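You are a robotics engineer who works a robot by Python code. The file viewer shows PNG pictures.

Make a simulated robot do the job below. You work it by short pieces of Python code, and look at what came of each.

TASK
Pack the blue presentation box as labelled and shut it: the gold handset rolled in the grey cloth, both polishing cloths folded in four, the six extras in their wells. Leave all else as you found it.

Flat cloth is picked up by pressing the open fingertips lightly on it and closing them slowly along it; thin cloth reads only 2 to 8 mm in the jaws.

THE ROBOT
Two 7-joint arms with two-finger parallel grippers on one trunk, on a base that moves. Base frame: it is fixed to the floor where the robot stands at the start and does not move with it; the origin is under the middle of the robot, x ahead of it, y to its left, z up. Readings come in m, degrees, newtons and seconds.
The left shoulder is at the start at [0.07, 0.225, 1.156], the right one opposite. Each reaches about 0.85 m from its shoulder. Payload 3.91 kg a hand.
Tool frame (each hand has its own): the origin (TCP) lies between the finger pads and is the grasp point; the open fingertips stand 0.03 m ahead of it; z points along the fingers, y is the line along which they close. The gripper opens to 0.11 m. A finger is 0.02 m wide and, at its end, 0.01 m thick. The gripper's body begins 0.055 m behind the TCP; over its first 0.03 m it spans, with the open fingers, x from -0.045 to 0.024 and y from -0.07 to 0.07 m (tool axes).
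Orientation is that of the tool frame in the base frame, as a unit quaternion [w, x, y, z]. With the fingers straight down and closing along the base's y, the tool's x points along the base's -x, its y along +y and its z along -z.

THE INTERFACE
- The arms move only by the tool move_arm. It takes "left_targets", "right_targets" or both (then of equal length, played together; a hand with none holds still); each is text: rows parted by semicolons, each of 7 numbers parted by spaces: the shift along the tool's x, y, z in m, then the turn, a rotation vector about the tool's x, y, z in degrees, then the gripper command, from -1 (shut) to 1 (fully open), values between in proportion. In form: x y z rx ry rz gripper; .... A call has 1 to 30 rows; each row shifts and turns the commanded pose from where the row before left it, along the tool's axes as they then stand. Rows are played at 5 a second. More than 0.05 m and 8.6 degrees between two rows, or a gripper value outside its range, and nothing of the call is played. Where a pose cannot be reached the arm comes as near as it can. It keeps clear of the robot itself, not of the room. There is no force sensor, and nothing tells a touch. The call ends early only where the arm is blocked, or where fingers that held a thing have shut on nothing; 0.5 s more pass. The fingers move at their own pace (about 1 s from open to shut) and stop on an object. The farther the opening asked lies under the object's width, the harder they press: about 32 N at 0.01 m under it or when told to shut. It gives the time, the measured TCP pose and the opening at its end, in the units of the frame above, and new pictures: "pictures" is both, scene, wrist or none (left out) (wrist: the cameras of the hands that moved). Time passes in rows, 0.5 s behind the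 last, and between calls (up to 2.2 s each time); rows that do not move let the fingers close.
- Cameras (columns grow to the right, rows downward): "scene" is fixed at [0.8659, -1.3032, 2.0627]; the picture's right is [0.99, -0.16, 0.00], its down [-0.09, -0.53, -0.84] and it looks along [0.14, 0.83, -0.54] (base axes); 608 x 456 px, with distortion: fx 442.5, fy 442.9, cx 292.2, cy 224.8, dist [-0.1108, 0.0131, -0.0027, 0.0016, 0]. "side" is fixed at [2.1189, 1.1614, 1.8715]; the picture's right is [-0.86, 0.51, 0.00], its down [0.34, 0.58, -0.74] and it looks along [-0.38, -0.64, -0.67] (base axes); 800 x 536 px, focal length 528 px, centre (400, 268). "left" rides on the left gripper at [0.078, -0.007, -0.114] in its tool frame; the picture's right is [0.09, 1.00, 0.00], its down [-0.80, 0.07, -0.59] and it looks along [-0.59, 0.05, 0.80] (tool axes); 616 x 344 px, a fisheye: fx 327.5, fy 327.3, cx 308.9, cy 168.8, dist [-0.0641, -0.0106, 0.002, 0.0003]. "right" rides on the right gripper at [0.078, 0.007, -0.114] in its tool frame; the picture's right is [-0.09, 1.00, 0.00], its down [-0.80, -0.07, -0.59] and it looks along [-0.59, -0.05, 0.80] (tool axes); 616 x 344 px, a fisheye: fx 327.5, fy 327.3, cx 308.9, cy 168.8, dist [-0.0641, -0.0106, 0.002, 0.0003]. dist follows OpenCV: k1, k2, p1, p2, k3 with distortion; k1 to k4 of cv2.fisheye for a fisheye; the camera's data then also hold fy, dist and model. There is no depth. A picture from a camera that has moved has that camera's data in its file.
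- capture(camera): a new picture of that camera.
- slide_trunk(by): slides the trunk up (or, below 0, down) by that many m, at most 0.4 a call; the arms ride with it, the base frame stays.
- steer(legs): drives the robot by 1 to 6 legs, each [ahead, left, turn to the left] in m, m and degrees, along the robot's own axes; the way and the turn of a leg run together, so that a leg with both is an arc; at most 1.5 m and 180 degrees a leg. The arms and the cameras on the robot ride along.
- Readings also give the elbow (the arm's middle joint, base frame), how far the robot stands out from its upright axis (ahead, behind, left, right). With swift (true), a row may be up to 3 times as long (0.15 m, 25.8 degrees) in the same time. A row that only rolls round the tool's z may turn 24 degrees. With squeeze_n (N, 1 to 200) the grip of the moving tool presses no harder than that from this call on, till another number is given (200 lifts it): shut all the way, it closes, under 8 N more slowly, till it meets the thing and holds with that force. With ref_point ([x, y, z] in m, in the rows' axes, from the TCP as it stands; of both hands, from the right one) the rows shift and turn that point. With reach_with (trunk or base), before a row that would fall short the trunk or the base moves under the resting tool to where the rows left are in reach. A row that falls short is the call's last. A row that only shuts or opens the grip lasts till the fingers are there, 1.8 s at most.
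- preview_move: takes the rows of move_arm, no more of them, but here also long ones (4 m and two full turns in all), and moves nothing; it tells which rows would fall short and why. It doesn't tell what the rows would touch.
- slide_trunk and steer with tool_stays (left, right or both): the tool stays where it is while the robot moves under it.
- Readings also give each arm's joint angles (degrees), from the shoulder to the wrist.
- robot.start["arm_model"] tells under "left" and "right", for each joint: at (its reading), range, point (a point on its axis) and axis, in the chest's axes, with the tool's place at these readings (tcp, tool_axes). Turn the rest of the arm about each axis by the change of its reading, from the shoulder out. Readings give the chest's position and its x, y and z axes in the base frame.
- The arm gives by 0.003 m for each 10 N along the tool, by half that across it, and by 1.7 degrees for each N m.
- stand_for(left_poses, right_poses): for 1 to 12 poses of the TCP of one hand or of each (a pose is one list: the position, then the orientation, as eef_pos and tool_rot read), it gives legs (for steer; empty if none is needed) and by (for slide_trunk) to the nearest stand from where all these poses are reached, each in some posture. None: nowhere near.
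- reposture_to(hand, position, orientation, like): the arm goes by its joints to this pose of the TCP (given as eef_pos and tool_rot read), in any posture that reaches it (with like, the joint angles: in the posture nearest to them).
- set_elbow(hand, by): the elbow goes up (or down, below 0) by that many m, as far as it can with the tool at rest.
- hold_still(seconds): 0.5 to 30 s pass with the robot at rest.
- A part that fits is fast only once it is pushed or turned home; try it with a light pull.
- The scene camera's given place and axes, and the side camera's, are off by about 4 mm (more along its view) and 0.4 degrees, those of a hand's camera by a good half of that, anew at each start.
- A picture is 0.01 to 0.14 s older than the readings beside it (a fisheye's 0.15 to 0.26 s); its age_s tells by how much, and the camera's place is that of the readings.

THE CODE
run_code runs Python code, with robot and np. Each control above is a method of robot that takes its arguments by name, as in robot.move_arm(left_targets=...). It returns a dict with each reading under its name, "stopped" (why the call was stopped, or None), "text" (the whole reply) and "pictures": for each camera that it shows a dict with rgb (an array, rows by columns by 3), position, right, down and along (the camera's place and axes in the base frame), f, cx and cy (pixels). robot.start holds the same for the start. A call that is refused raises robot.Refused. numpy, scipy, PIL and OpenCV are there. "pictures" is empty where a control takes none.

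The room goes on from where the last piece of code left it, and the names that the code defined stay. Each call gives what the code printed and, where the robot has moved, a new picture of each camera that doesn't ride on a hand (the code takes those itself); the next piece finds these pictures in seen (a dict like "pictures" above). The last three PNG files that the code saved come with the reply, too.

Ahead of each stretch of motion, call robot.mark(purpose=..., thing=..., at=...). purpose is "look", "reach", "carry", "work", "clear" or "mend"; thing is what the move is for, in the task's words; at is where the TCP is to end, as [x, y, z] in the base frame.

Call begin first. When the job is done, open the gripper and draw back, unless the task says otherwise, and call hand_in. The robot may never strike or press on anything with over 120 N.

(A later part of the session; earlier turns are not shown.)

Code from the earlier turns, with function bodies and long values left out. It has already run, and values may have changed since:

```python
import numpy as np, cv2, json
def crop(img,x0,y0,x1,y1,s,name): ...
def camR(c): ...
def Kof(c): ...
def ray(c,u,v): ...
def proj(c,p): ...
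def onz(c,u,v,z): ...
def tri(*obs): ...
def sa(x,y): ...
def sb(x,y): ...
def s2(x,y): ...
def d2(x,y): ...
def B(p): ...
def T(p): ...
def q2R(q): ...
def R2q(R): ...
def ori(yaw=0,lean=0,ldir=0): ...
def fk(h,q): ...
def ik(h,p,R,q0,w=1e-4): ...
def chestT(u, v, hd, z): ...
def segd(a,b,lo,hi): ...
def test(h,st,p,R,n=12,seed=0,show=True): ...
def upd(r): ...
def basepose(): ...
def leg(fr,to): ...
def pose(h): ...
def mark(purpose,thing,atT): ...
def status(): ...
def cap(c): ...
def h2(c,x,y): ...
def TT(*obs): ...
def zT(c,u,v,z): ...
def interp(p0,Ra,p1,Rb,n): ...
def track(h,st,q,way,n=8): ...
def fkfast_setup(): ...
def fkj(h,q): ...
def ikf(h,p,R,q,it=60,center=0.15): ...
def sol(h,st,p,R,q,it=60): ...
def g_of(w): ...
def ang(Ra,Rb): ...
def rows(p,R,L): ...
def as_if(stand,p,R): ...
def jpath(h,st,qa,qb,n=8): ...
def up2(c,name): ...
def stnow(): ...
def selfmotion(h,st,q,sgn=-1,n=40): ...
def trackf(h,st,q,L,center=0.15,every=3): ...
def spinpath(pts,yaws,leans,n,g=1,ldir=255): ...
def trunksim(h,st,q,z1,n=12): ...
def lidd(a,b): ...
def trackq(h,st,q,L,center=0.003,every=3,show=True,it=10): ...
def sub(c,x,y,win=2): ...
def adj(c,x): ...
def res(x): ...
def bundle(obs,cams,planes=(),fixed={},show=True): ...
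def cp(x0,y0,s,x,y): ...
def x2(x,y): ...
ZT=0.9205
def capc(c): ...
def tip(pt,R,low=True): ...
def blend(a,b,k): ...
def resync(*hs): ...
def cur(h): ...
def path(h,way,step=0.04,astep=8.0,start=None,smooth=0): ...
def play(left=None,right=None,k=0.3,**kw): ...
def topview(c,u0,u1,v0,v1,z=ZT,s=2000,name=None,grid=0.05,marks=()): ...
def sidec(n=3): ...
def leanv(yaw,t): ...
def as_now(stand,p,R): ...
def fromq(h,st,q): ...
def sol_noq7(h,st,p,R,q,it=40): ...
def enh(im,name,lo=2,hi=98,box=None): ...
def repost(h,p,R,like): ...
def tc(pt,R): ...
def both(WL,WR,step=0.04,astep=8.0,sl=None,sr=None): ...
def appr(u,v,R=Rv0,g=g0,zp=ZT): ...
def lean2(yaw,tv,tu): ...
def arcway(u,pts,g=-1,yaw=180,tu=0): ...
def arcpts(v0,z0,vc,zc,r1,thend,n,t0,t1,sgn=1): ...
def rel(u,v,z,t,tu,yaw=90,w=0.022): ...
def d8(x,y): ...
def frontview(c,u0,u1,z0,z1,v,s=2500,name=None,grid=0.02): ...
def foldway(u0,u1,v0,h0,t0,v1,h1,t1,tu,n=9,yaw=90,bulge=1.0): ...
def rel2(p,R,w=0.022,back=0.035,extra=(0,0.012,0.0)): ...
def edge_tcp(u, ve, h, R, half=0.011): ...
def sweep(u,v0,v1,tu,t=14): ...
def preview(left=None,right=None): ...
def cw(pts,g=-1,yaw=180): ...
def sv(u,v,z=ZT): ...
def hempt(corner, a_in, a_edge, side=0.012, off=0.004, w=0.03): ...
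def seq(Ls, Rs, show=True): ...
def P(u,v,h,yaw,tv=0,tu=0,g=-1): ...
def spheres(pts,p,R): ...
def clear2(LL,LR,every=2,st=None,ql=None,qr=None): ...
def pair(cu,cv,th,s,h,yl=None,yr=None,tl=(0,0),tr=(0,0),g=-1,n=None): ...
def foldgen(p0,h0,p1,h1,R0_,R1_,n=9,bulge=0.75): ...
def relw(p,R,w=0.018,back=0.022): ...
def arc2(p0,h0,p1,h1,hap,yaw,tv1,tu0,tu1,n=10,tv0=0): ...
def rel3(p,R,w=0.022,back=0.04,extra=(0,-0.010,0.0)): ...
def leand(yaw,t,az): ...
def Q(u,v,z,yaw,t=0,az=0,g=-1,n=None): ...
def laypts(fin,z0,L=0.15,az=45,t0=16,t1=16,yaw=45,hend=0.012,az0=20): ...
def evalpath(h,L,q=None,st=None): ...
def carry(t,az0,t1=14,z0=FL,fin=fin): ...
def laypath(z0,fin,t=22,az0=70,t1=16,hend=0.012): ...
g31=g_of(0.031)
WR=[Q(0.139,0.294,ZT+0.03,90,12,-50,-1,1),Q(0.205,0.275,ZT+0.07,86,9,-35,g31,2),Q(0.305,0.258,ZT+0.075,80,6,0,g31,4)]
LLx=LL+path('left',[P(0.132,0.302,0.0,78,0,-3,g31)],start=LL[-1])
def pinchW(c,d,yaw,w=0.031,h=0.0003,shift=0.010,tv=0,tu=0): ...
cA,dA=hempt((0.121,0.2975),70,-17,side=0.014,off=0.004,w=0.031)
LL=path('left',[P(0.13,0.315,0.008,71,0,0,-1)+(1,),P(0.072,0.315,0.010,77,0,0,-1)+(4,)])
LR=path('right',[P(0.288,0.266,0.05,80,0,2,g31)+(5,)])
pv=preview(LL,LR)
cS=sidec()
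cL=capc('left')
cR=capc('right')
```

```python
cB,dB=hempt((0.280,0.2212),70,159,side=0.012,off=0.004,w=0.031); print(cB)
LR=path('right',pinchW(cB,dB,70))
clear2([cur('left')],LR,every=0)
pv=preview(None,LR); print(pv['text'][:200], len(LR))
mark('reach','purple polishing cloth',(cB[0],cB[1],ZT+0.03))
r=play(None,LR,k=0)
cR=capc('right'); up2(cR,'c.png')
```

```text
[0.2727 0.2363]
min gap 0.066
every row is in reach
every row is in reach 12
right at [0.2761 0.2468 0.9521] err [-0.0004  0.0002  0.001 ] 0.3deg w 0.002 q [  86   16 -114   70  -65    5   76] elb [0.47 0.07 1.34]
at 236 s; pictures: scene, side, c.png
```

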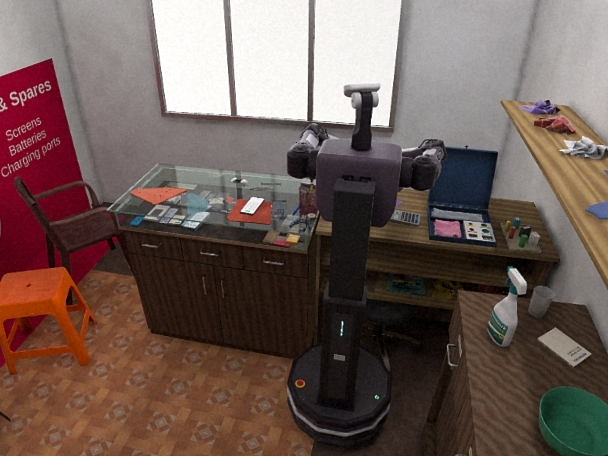

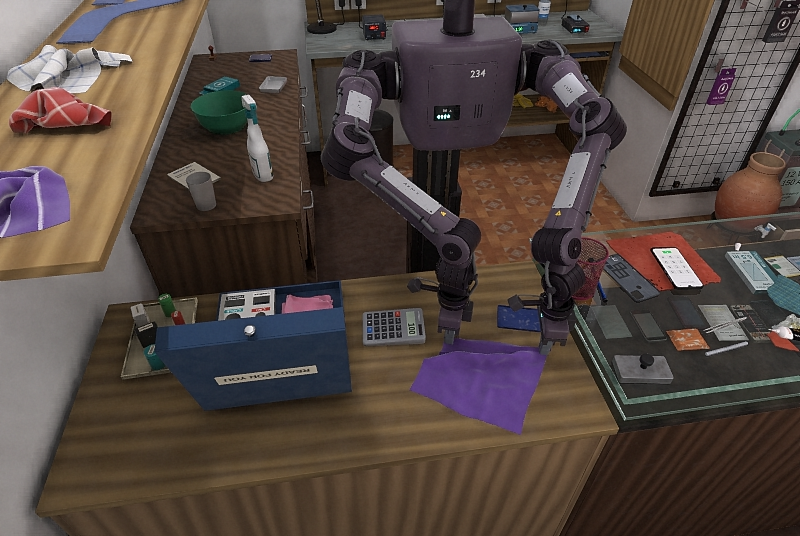

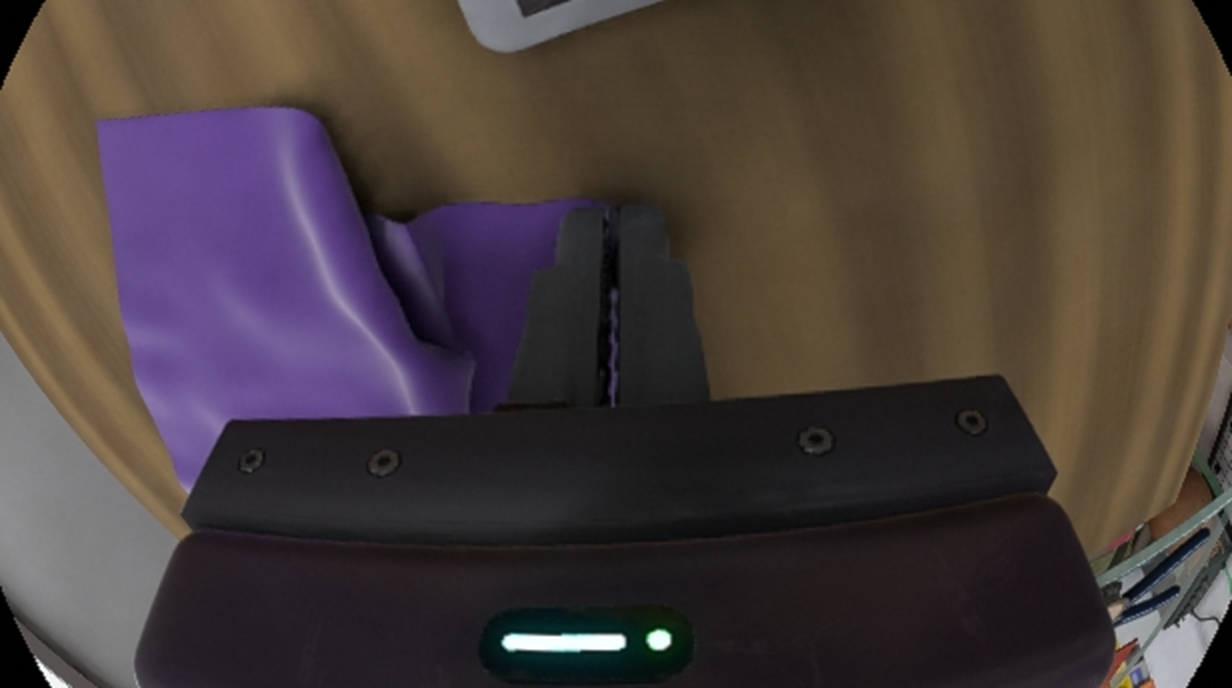

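```python
def unz(W): return [w[0] for w in W],[w[1] for w in W]
Wl=[pair(0.173,0.282,-17,0.213,0.05,yl=77,yr=73),pair(0.170,0.275,-6,0.213,0.15),pair(0.160,0.245,20,0.212,0.235,tl=(0,-2)),pair(0.148,0.205,50,0.21,0.27,tl=(0,-5)),pair(0.138,0.17,75,0.21,0.27,tl=(0,-7)),pair(0.135,0.157,90,0.21,0.26,tl=(0,-8))]
LL,LR=both(*unz(Wl))
print(len(LL)); ql,qr=clear2(LL,LR,every=3)
pv=preview(LL,LR); print(pv['text'][:300])
Wd=[pair(u,0.157,90,0.213,h,tl=(0,-8),n=1) for u,h in [(0.157,0.238),(0.182,0.219),(0.207,0.204),(0.232,0.189),(0.257,0.172),(0.281,0.154),(0.303,0.135),(0.322,0.117),(0.333,0.106)]]
DL,DR=both(*unz(Wd),sl=LL[-1],sr=LR[-1])
ql2,qr2=clear2(DL,DR,every=3,ql=ql,qr=qr)
FLw=foldgen((0.333,0.0505),0.106,(0.204,0.0505),0.008,lean2(180,0,-8),lean2(180,0,-22))
FRw=foldgen((0.333,0.2635),0.106,(0.204,0.2635),0.008,lean2(180,0,0),lean2(180,0,-15))
F1,F2=both(FLw,FRw,sl=DL[-1],sr=DR[-1])
clear2(F1,F2,every=3,ql=ql2,qr=qr2)
print(evalpath('left',LL+DL+F1)); print(evalpath('right',LR+DR+F2))
```

```text
19
0 [0.07 0.31 0.98] [0.28 0.25 0.98] gap 0.065 (34, 23) e 0.000 0.000 q5 -57 -67 shelf 0.33
3 [0.07 0.3  1.07] [0.28 0.26 1.07] gap 0.062 (34, 23) e 0.000 0.000 q5 -66 -74 shelf 0.31
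6 [0.06 0.25 1.14] [0.27 0.27 1.14] gap 0.060 (34, 23) e 0.000 0.000 q5 -73 -76 shelf 0.33
9 [0.06 0.19 1.19] [0.25 0.28 1.19] gap 0.063 (34, 23) e 0.000 0.000 q5 -77 -76 shelf 0.37
12 [0.08 0.12 1.22] [0.22 0.29 1.22] gap 0.069 (34, 23) e 0.000 0.000 q5 -76 -73 shelf 0.41
15 [0.1  0.08 1.22] [0.18 0.27 1.22] gap 0.063 (34, 19) e 0.000 0.000 q5 -73 -69 shelf 0.43
18 [0.13 0.05 1.21] [0.14 0.26 1.21] gap 0.060 (34, 19) e 0.000 0.000 q5 -69 -65 shelf 0.46
min gap 0.060
every row is in reach
every row is in reach
0 [0.15 0.05 1.19] [0.16 0.26 1.19] gap 0.063 (34, 19) e 0.000 0.000 q5 -67 -64 shelf 0.44
3 [0.23 0.05 1.14] [0.23 0.26 1.14] gap 0.063 (34, 19) e 0.000 0.000 q5 -62 -63 shelf 0.37
6 [0.3  0.05 1.09] [0.3  0.26 1.09] gap 0.063 (34, 19) e 0.000 0.000 q5 -59 -62 shelf 0.31
8 [0.33 0.05 1.06] [0.33 0.26 1.06] gap 0.063 (34, 19) e 0.000 0.000 q5 -58 -62 shelf 0.29
min gap 0.063
0 [0.31 0.05 1.05] [0.32 0.26 1.05] gap 0.063 (34, 19) e 0.000 0.000 q5 -58 -64 shelf 0.30
3 [0.25 0.05 1.03] [0.25 0.26 1.03] gap 0.063 (34, 19) e 0.000 0.000 q5 -51 -69 shelf 0.38
6 [0.2  0.05 0.98] [0.21 0.26 0.98] gap 0.063 (34, 19) e 0.000 0.000 q5 -42 -74 shelf 0.48
8 [0.19 0.05 0.96] [0.2  0.26 0.96] gap 0.054 (1, 9) e 0.000 0.000 q5 -41 -75 shelf 0.51
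min gap 0.054
(np.float64(4.710277376051325e-16), array([  84.,   -9., -132.,   50.,  -77.,  -11., -140.]), array([ 125.,   36., -102.,  127.,  -42.,   28.,   16.]), np.float64(0.5094554326638873), array([  83.5264,   27.7   , -116.8722,  111.6605,  -41.6135,  -11.484 ,
        -13.9209]))
(np.float64(2.773678522046642e-13), array([  82.,  -21., -134.,   28.,  -77.,    7.,  -36.]), array([ 122.,   20., -112.,   78.,  -62.,   51.,   74.]), np.float64(0.2883440696391079), array([  81.9082,  -21.2146, -133.6068,   28.2916,  -75.0091,   22.4803,
        -35.6014]))
at 236 s; pictures: scene, side
```

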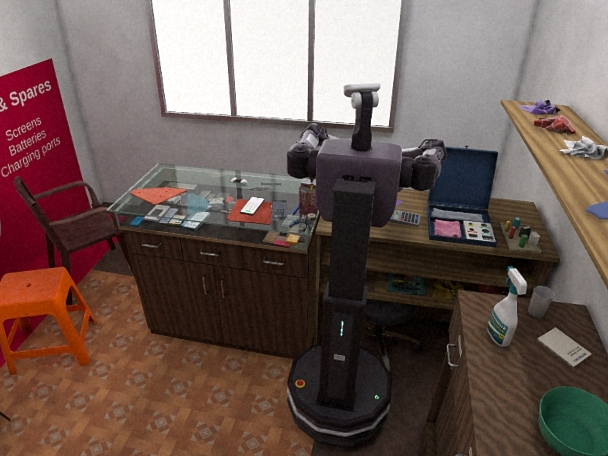

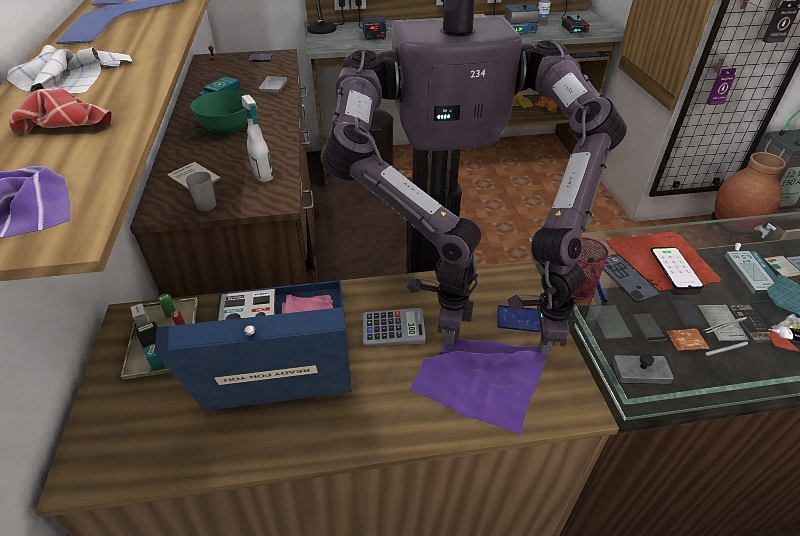

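```python
CVv=0.149
Wl=[pair(0.173,0.282,-17,0.213,0.05,yl=77,yr=73),pair(0.170,0.275,-6,0.213,0.15),pair(0.160,0.243,20,0.212,0.235,tl=(0,-2)),pair(0.148,0.200,50,0.21,0.27,tl=(0,-5)),pair(0.138,0.163,75,0.21,0.27,tl=(0,-7)),pair(0.135,CVv,90,0.21,0.26,tl=(0,-8))]
LL,LR=both(*unz(Wl))
Wd=[pair(u,CVv,90,0.213,h,tl=(0,-8),n=1) for u,h in [(0.157,0.238),(0.182,0.219),(0.207,0.204),(0.232,0.189),(0.257,0.172),(0.281,0.154),(0.303,0.135),(0.322,0.117),(0.333,0.106)]]
DL,DR=both(*unz(Wd),sl=LL[-1],sr=LR[-1])
for tvr,tur in [(0,-15),(0,-12),(-3,-15)]:
    RLe,RRe=lean2(180,0,-22),lean2(180,tvr,tur)
    FLw=foldgen((0.333,CVv-0.1065),0.106,(0.204,CVv-0.1065),0.008,lean2(180,0,-8),RLe)
    FRw=foldgen((0.333,CVv+0.1065),0.106,(0.204,CVv+0.1065),0.008,lean2(180,0,0),RRe)
    F1,F2=both(FLw+relw((0.204,CVv-0.1065,ZT+0.008),RLe),FRw+relw((0.204,CVv+0.1065,ZT+0.008),RRe),sl=DL[-1],sr=DR[-1])
    print(tvr,tur); print(evalpath('left',LL+DL+F1)[:3]); print(evalpath('right',LR+DR+F2)[:3])
    pv=preview(LL[3::4]+DL[::2]+F1,LR[3::4]+DR[::2]+F2); print(pv['text'][:300])
```

```text
0 -15
(np.float64(4.3709524189038457e-16), array([  81.,   -9., -132.,   50.,  -77.,  -13., -140.]), array([ 126.,   37., -102.,  128.,  -41.,   28.,   17.]))
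(np.float64(7.262009136746076e-16), array([  83.,  -19., -130.,   34.,  -79.,    7.,  -34.]), array([ 123.,   21., -112.,   81.,  -62.,   49.,   74.]))
every row is in reach
every row is in reach
0 -12
(np.float64(4.3709524189038457e-16), array([  81.,   -9., -132.,   50.,  -77.,  -13., -140.]), array([ 126.,   37., -102.,  128.,  -41.,   28.,   17.]))
(np.float64(3.3450938666784586e-16), array([  85.,  -14., -128.,   41.,  -77.,    7.,  -33.]), array([ 123.,   21., -112.,   81.,  -62.,   49.,   74.]))
every row is in reach
every row is in reach
-3 -15
(np.float64(4.3709524189038457e-16), array([  81.,   -9., -132.,   50.,  -77.,  -13., -140.]), array([ 126.,   37., -102.,  128.,  -41.,   28.,   17.]))
(np.float64(5.943599078413926e-16), array([  85.,  -15., -128.,   42.,  -78.,    7.,  -31.]), array([ 123.,   21., -112.,   81.,  -62.,   49.,   74.]))
every row is in reach
every row is in reach
at 236 s; pictures: scene, side
```

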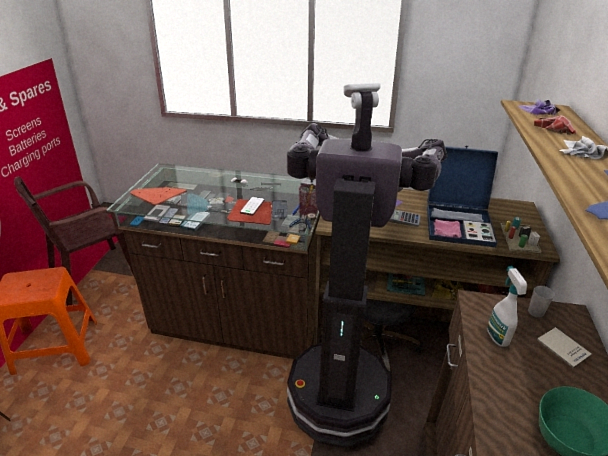

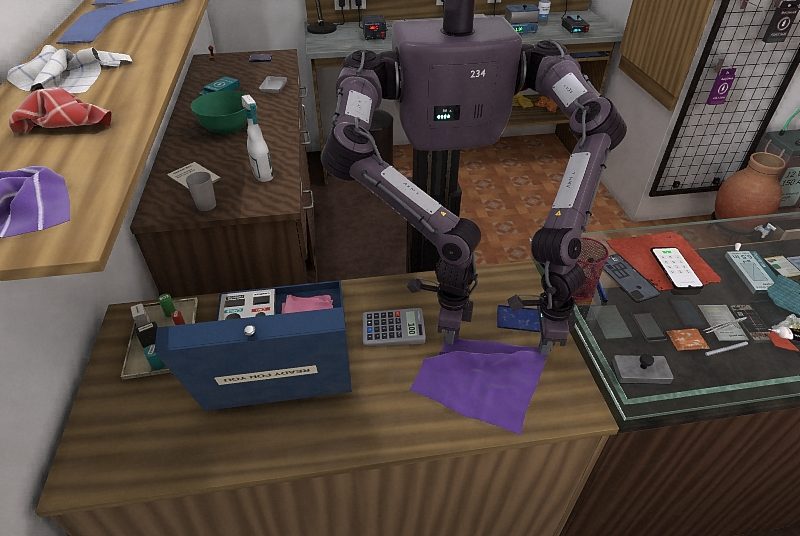

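```python
mark('carry','purple polishing cloth',(0.135,CVv,ZT+0.29))
r=play(LL,LR,k=0.3)
cS=sidec(); cSc=capc('scene')
crop(cS['rgb'],380,150,640,420,3.5,'a.png')
up2(capc('left'),'b.png'); up2(capc('right'),'c.png')
```

```text
left at [0.1308 0.0437 1.2101] err [-0.     -0.0003 -0.0001] 0.3deg w 0.002 q [ 125   34 -102  130  -68   26   10] elb [-0.19 -0.01  1.51]
right at [0.1345 0.2542 1.2097] err [-0.0005  0.0002 -0.0008] 0.2deg w 0.002 q [ 125  -11 -129   65  -63   49  -14] elb [0.34 0.02 1.52]
at 242 s; pictures: scene, side, a.png, b.png, c.png
```

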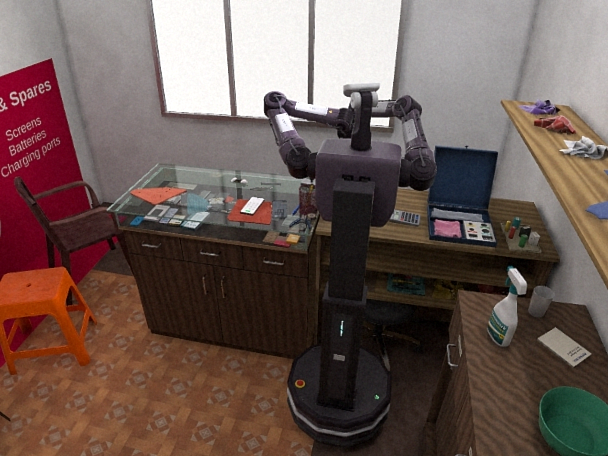

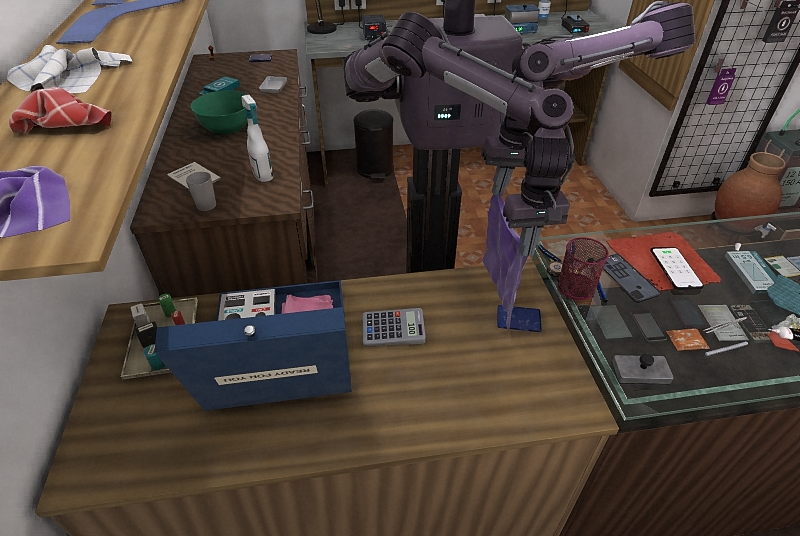

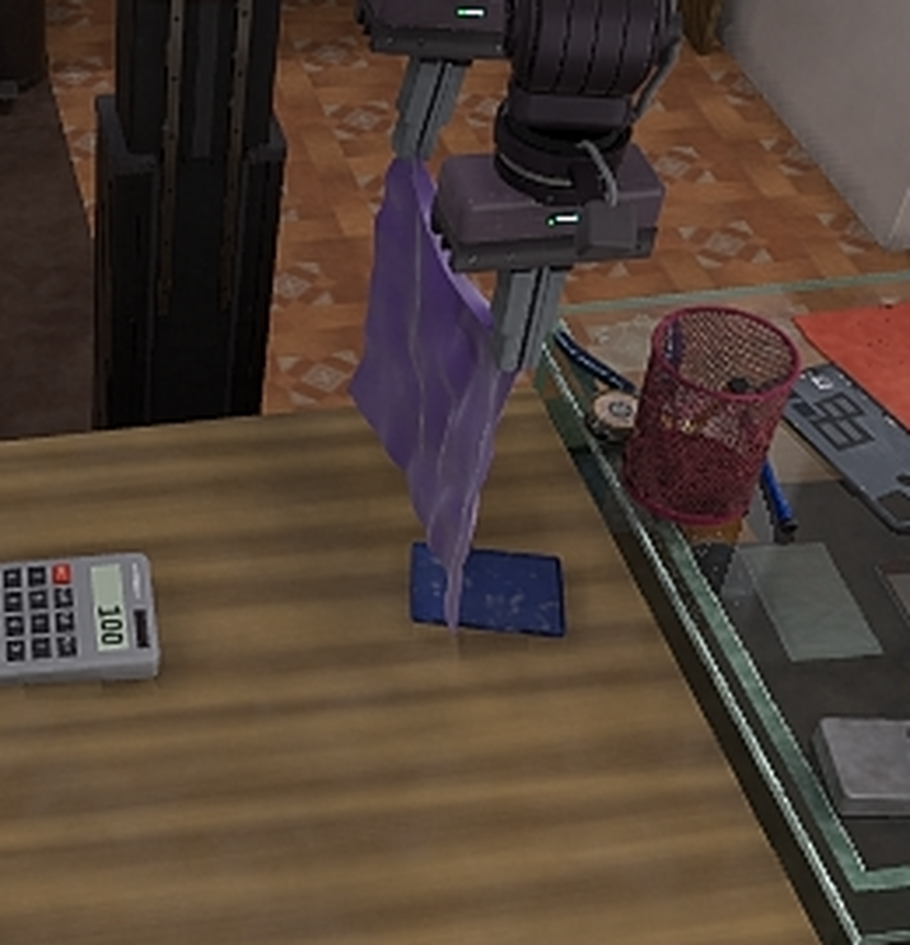

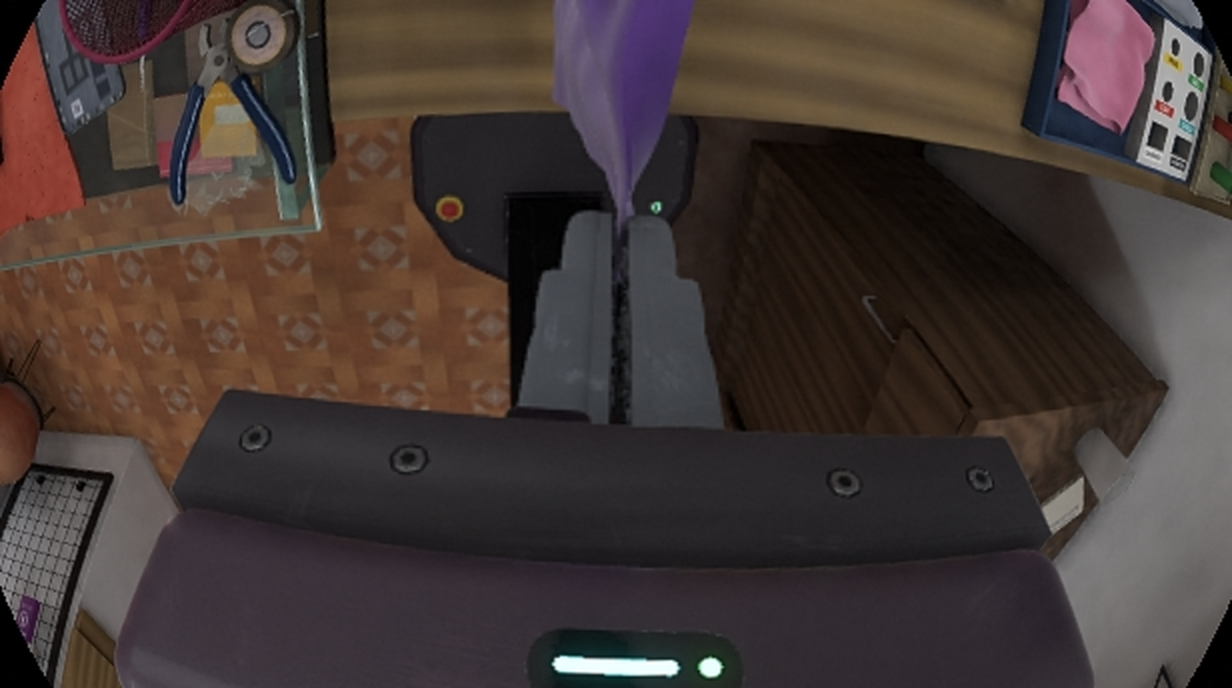

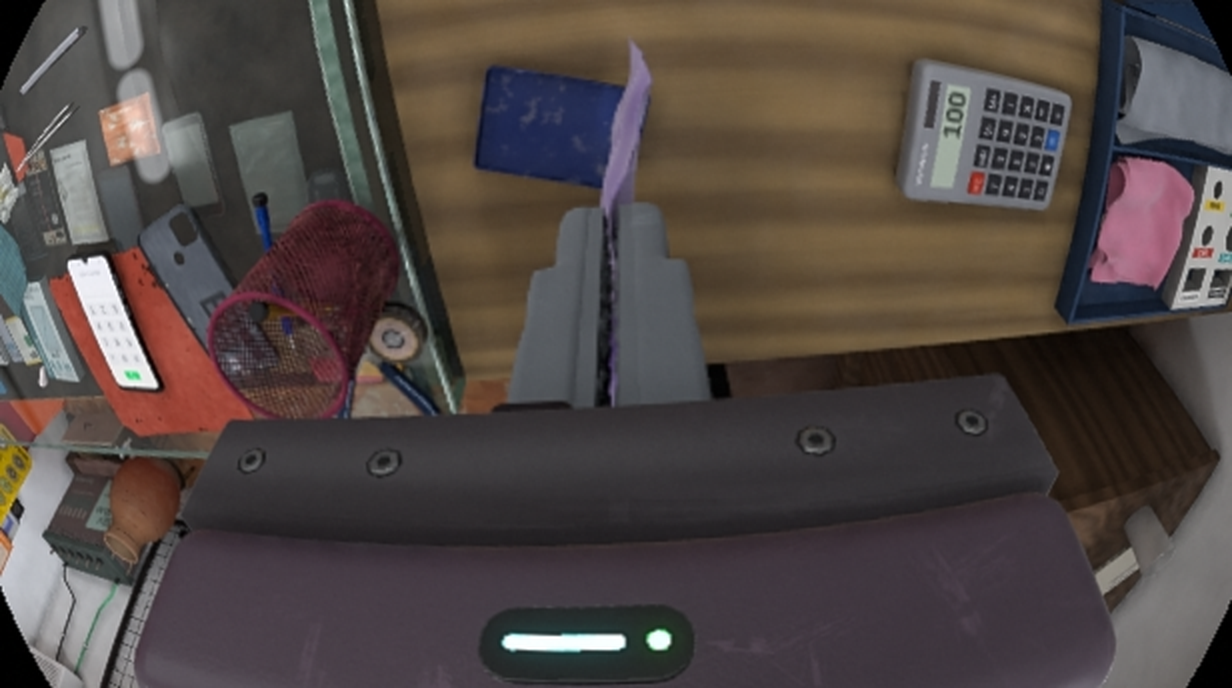

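```python
cR=capc('right'); cL=capc('left')
print(TT((cS,*cp(380,150,3.5,455,632)),h2(cR,631,39)))
# near-bottom corner: intersect with candidate planes
for z in (0.94,0.95,0.96,0.97,0.98): print(z,zT(cS,*cp(380,150,3.5,350,388),z), zT(cS,*cp(380,150,3.5,455,632),z))
print(zT(cL,*h2(cL,556,96)[1:],0.96))
```

```text
(array([0.1432, 0.2663, 0.9596]), [0.0006, 0.0006])
0.94 [0.1429 0.002  0.94  ] [0.135  0.2505 0.94  ]
0.95 [0.1468 0.0129 0.95  ] [0.1389 0.2588 0.95  ]
0.96 [0.1506 0.0239 0.96  ] [0.1429 0.267  0.96  ]
0.97 [0.1545 0.0348 0.97  ] [0.1468 0.2753 0.97  ]
0.98 [0.1583 0.0457 0.98  ] [0.1507 0.2835 0.98  ]
[0.1308 0.0232 0.96  ]
at 242 s; pictures: none, as the robot has not moved
```

```python
DL,DR=both(*unz(Wd))
mark('work','purple polishing cloth',(0.333,CVv,ZT+0.136))
r=play(DL,DR,k=0.3)
cS=sidec(); cR=capc('right'); cL=capc('left')
topview(cS,0.0,0.5,-0.03,0.37,s=2000,name='a.png')
topview(cR,0.1,0.42,0.0,0.32,s=2500,name='b.png',grid=0.02); topview(cL,0.1,0.42,-0.03,0.25,s=2500,name='c.png',grid=0.02)
```

```text
left at [0.33   0.0422 1.0562] err [ 0.0012 -0.0003 -0.    ] 0.3deg w 0.002 q [ 105  -10 -111   97  -58    8   18] elb [0.03 0.06 1.43]
right at [0.3334 0.2555 1.0559] err [ 0.0004  0.     -0.0006] 0.4deg w 0.002 q [ 107   23 -126   83  -62   19  -30] elb [0.51 0.05 1.44]
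at 245 s; pictures: scene, side, a.png, b.png, c.png
```

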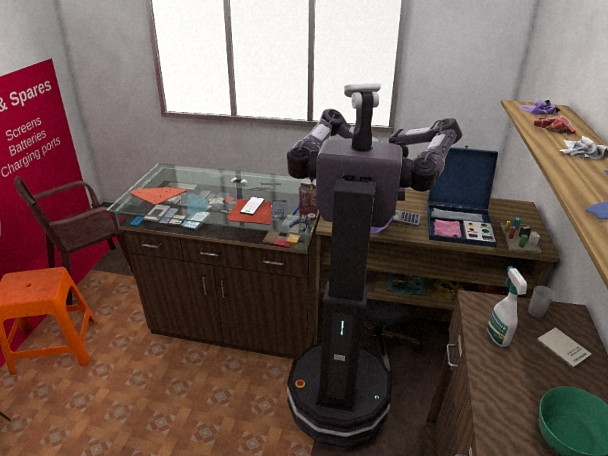

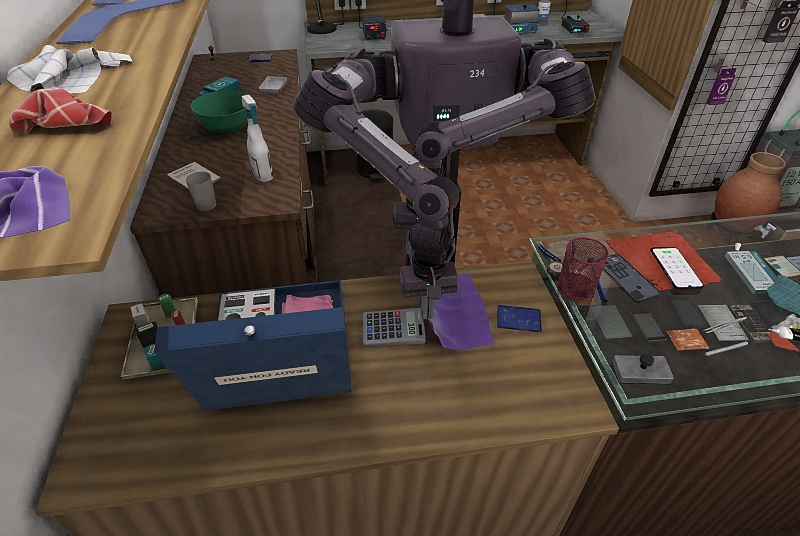

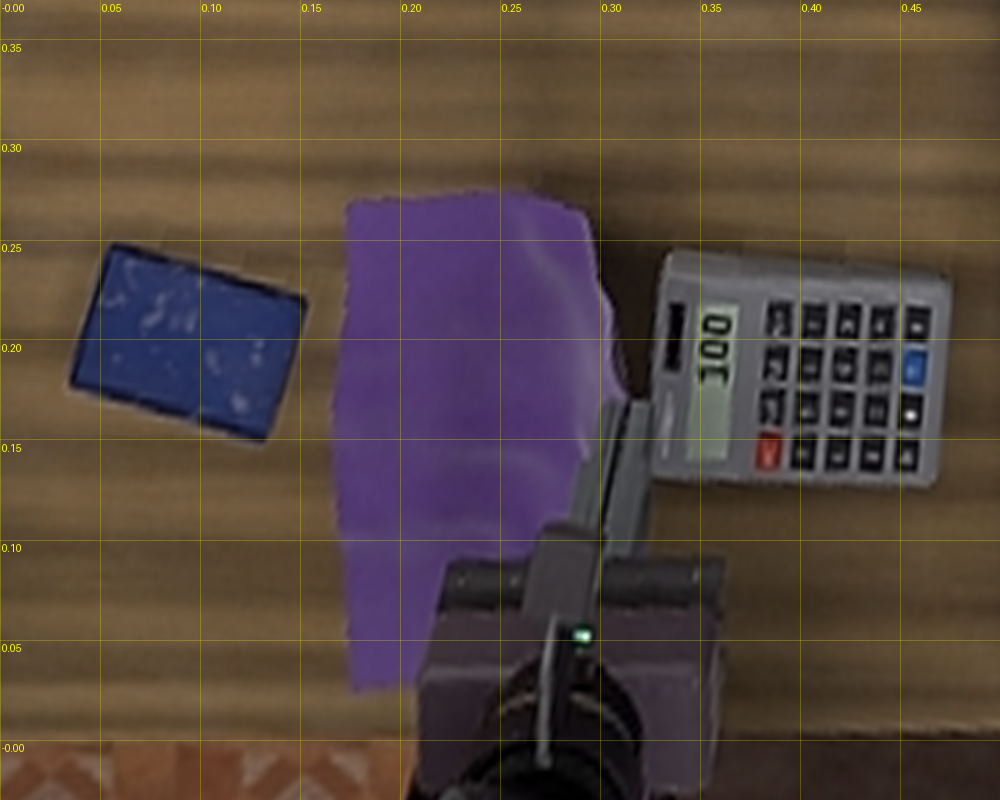

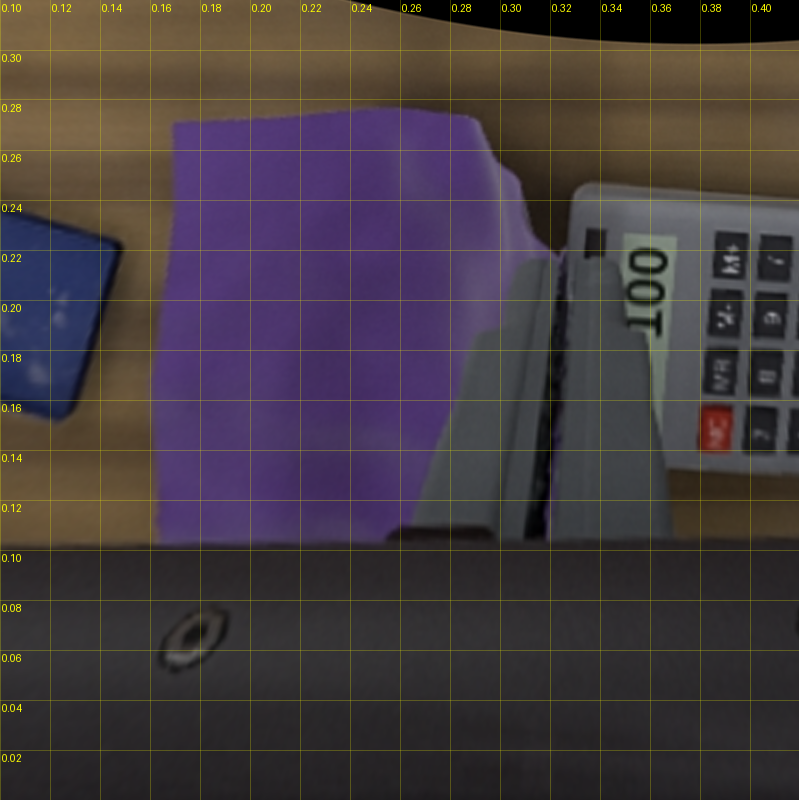

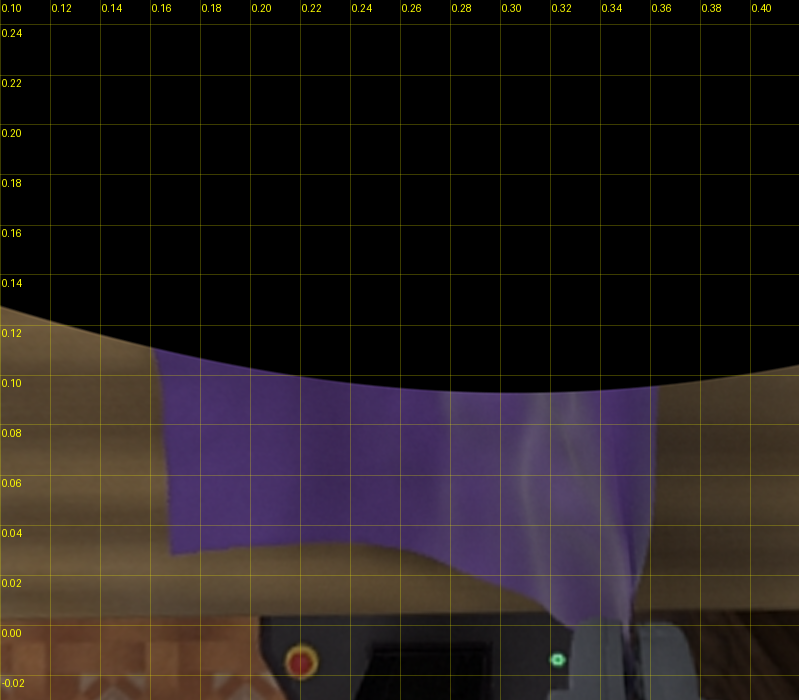

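```python
RLe,RRe=lean2(180,0,-22),lean2(180,-3,-15)
pL1,pR1=(0.195,0.042),(0.195,0.2565)
FLw=foldgen((0.333,CVv-0.1065),0.106,pL1,0.008,lean2(180,0,-8),RLe)
FRw=foldgen((0.333,CVv+0.1065),0.106,pR1,0.008,lean2(180,0,0),RRe)
F1,F2=both(FLw,FRw)
G1,G2=both(relw((*pL1,ZT+0.008),RLe),relw((*pR1,ZT+0.008),RRe),sl=F1[-1],sr=F2[-1])
clear2(F1+G1,F2+G2,every=0); print(evalpath('right',F2+G2)[:3])
pv=preview(F1+G1,F2+G2); print(pv['text'][:300])
if pv['text'].count('every row')==2:
    mark('work','purple polishing cloth',(0.19,CVv,ZT+0.038))
    r=play(F1,F2,k=0.2)
    cS=sidec(); cR=capc('right'); cL=capc('left')
    topview(cS,0.0,0.5,-0.03,0.37,s=2000,name='a.png')
    topview(cR,0.1,0.34,0.16,0.34,s=3500,name='b.png',grid=0.02); topview(cL,0.1,0.34,-0.03,0.15,s=3500,name='c.png',grid=0.02)
```

```text
min gap 0.058
(np.float64(4.019508147464343e-16), array([  84.,  -18., -128.,   38.,  -78.,   10.,  -31.]), array([ 105.,   19., -121.,   79.,  -64.,   19.,  -25.]))
every row is in reach
every row is in reach
at 245 s; pictures: scene, side
```

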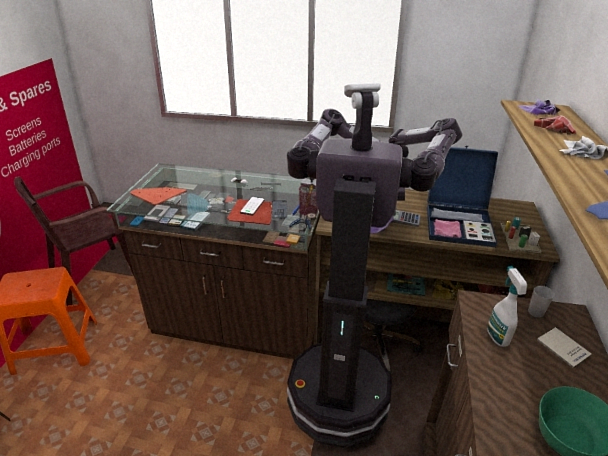

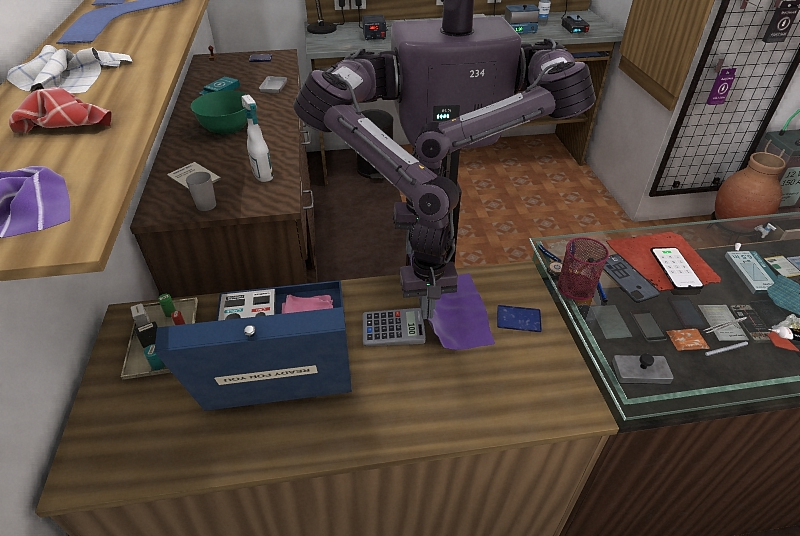

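```python
mark('work','purple polishing cloth',(0.19,CVv,ZT+0.038))
r=play(F1,F2,k=0.2)
cS=sidec(); cR=capc('right'); cL=capc('left')
topview(cS,0.0,0.5,-0.03,0.37,s=2000,name='a.png')
topview(cR,0.1,0.34,0.16,0.34,s=3500,name='b.png',grid=0.02); topview(cL,0.1,0.34,-0.03,0.15,s=3500,name='c.png',grid=0.02)
```

```text
left at [0.1844 0.0421 0.9563] err [ 0.0006  0.0001 -0.    ] 0.1deg w 0.002 q [  90   25 -126  115  -34  -12  -10] elb [-0.15  0.05  1.36]
right at [0.1872 0.2554 0.9571] err [-0.      0.0004 -0.0003] 0.2deg w 0.002 q [  87  -17 -132   44  -71   17  -25] elb [0.31 0.05 1.34]
at 248 s; pictures: scene, side, a.png, b.png, c.png
```

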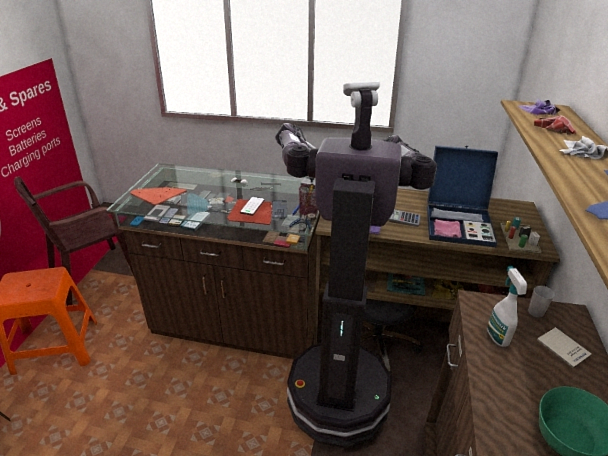

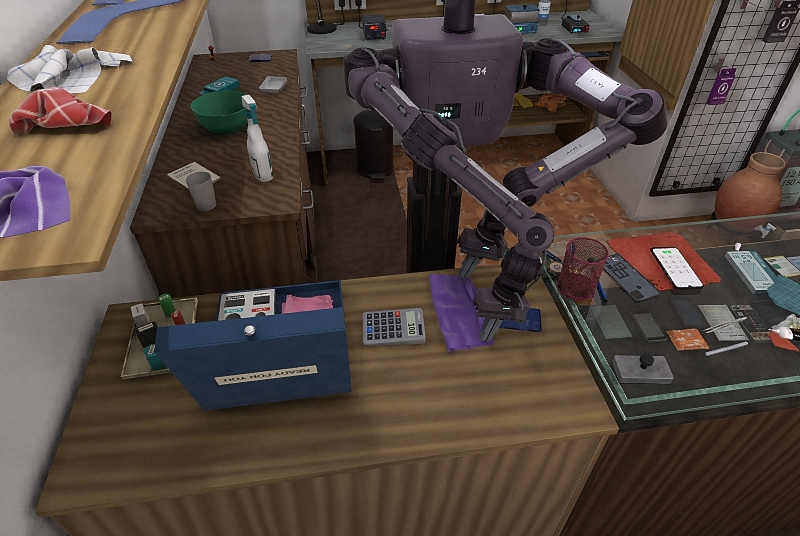

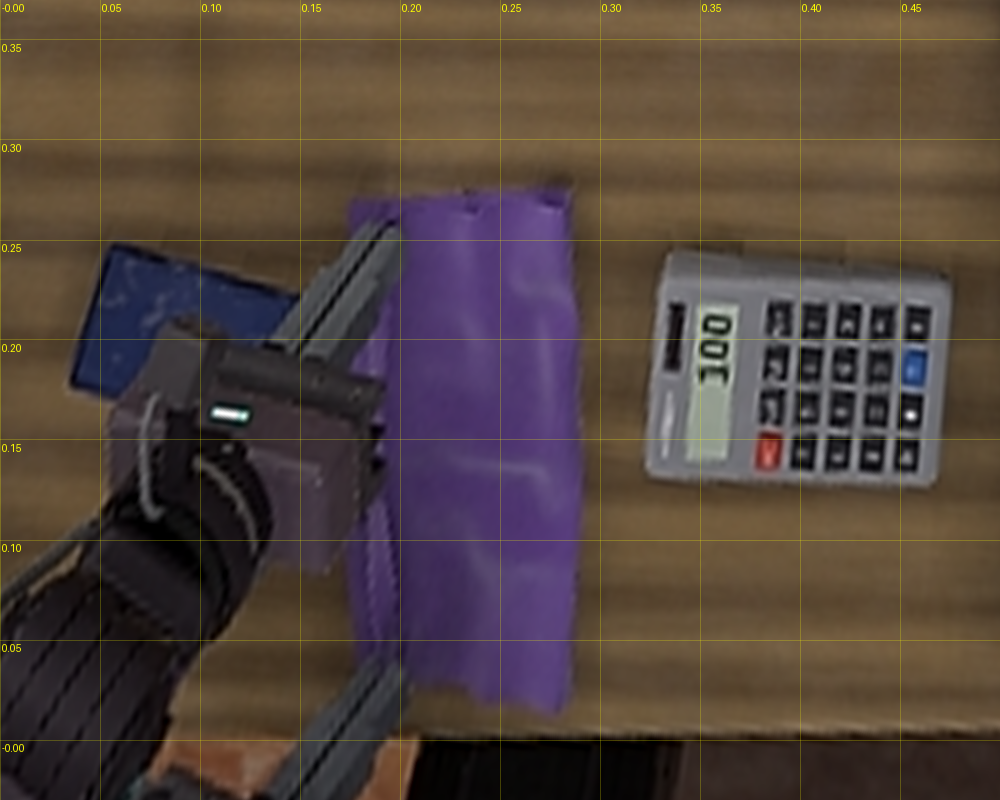

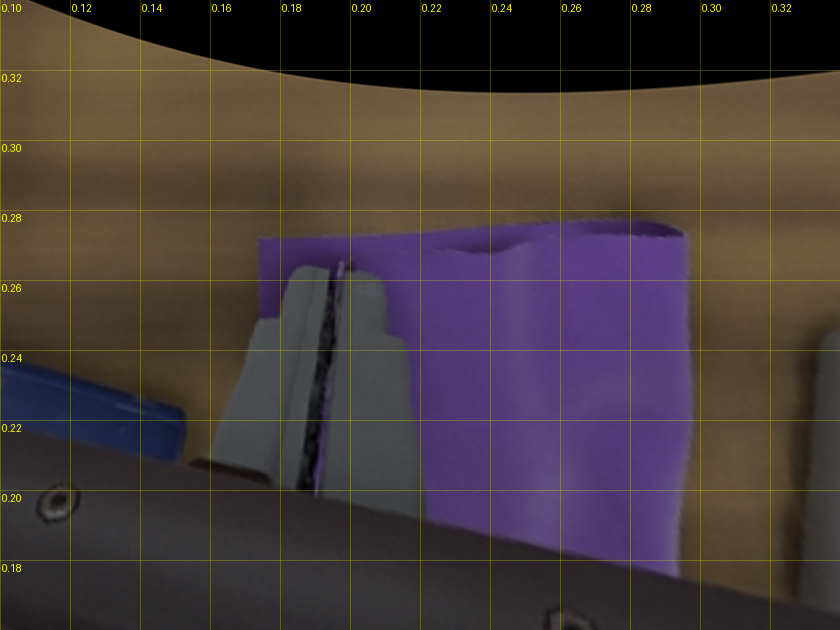

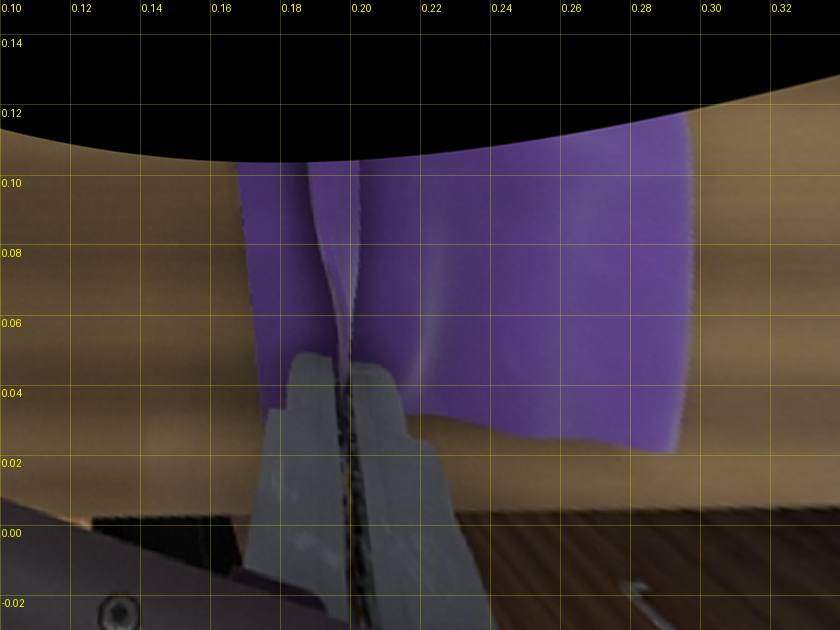

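```python
crop(cS['rgb'],420,255,540,365,8,'a.png'); up2(cL,'b.png'); up2(cR,'c.png')
```

```text
at 248 s; pictures: a.png, b.png, c.png
```

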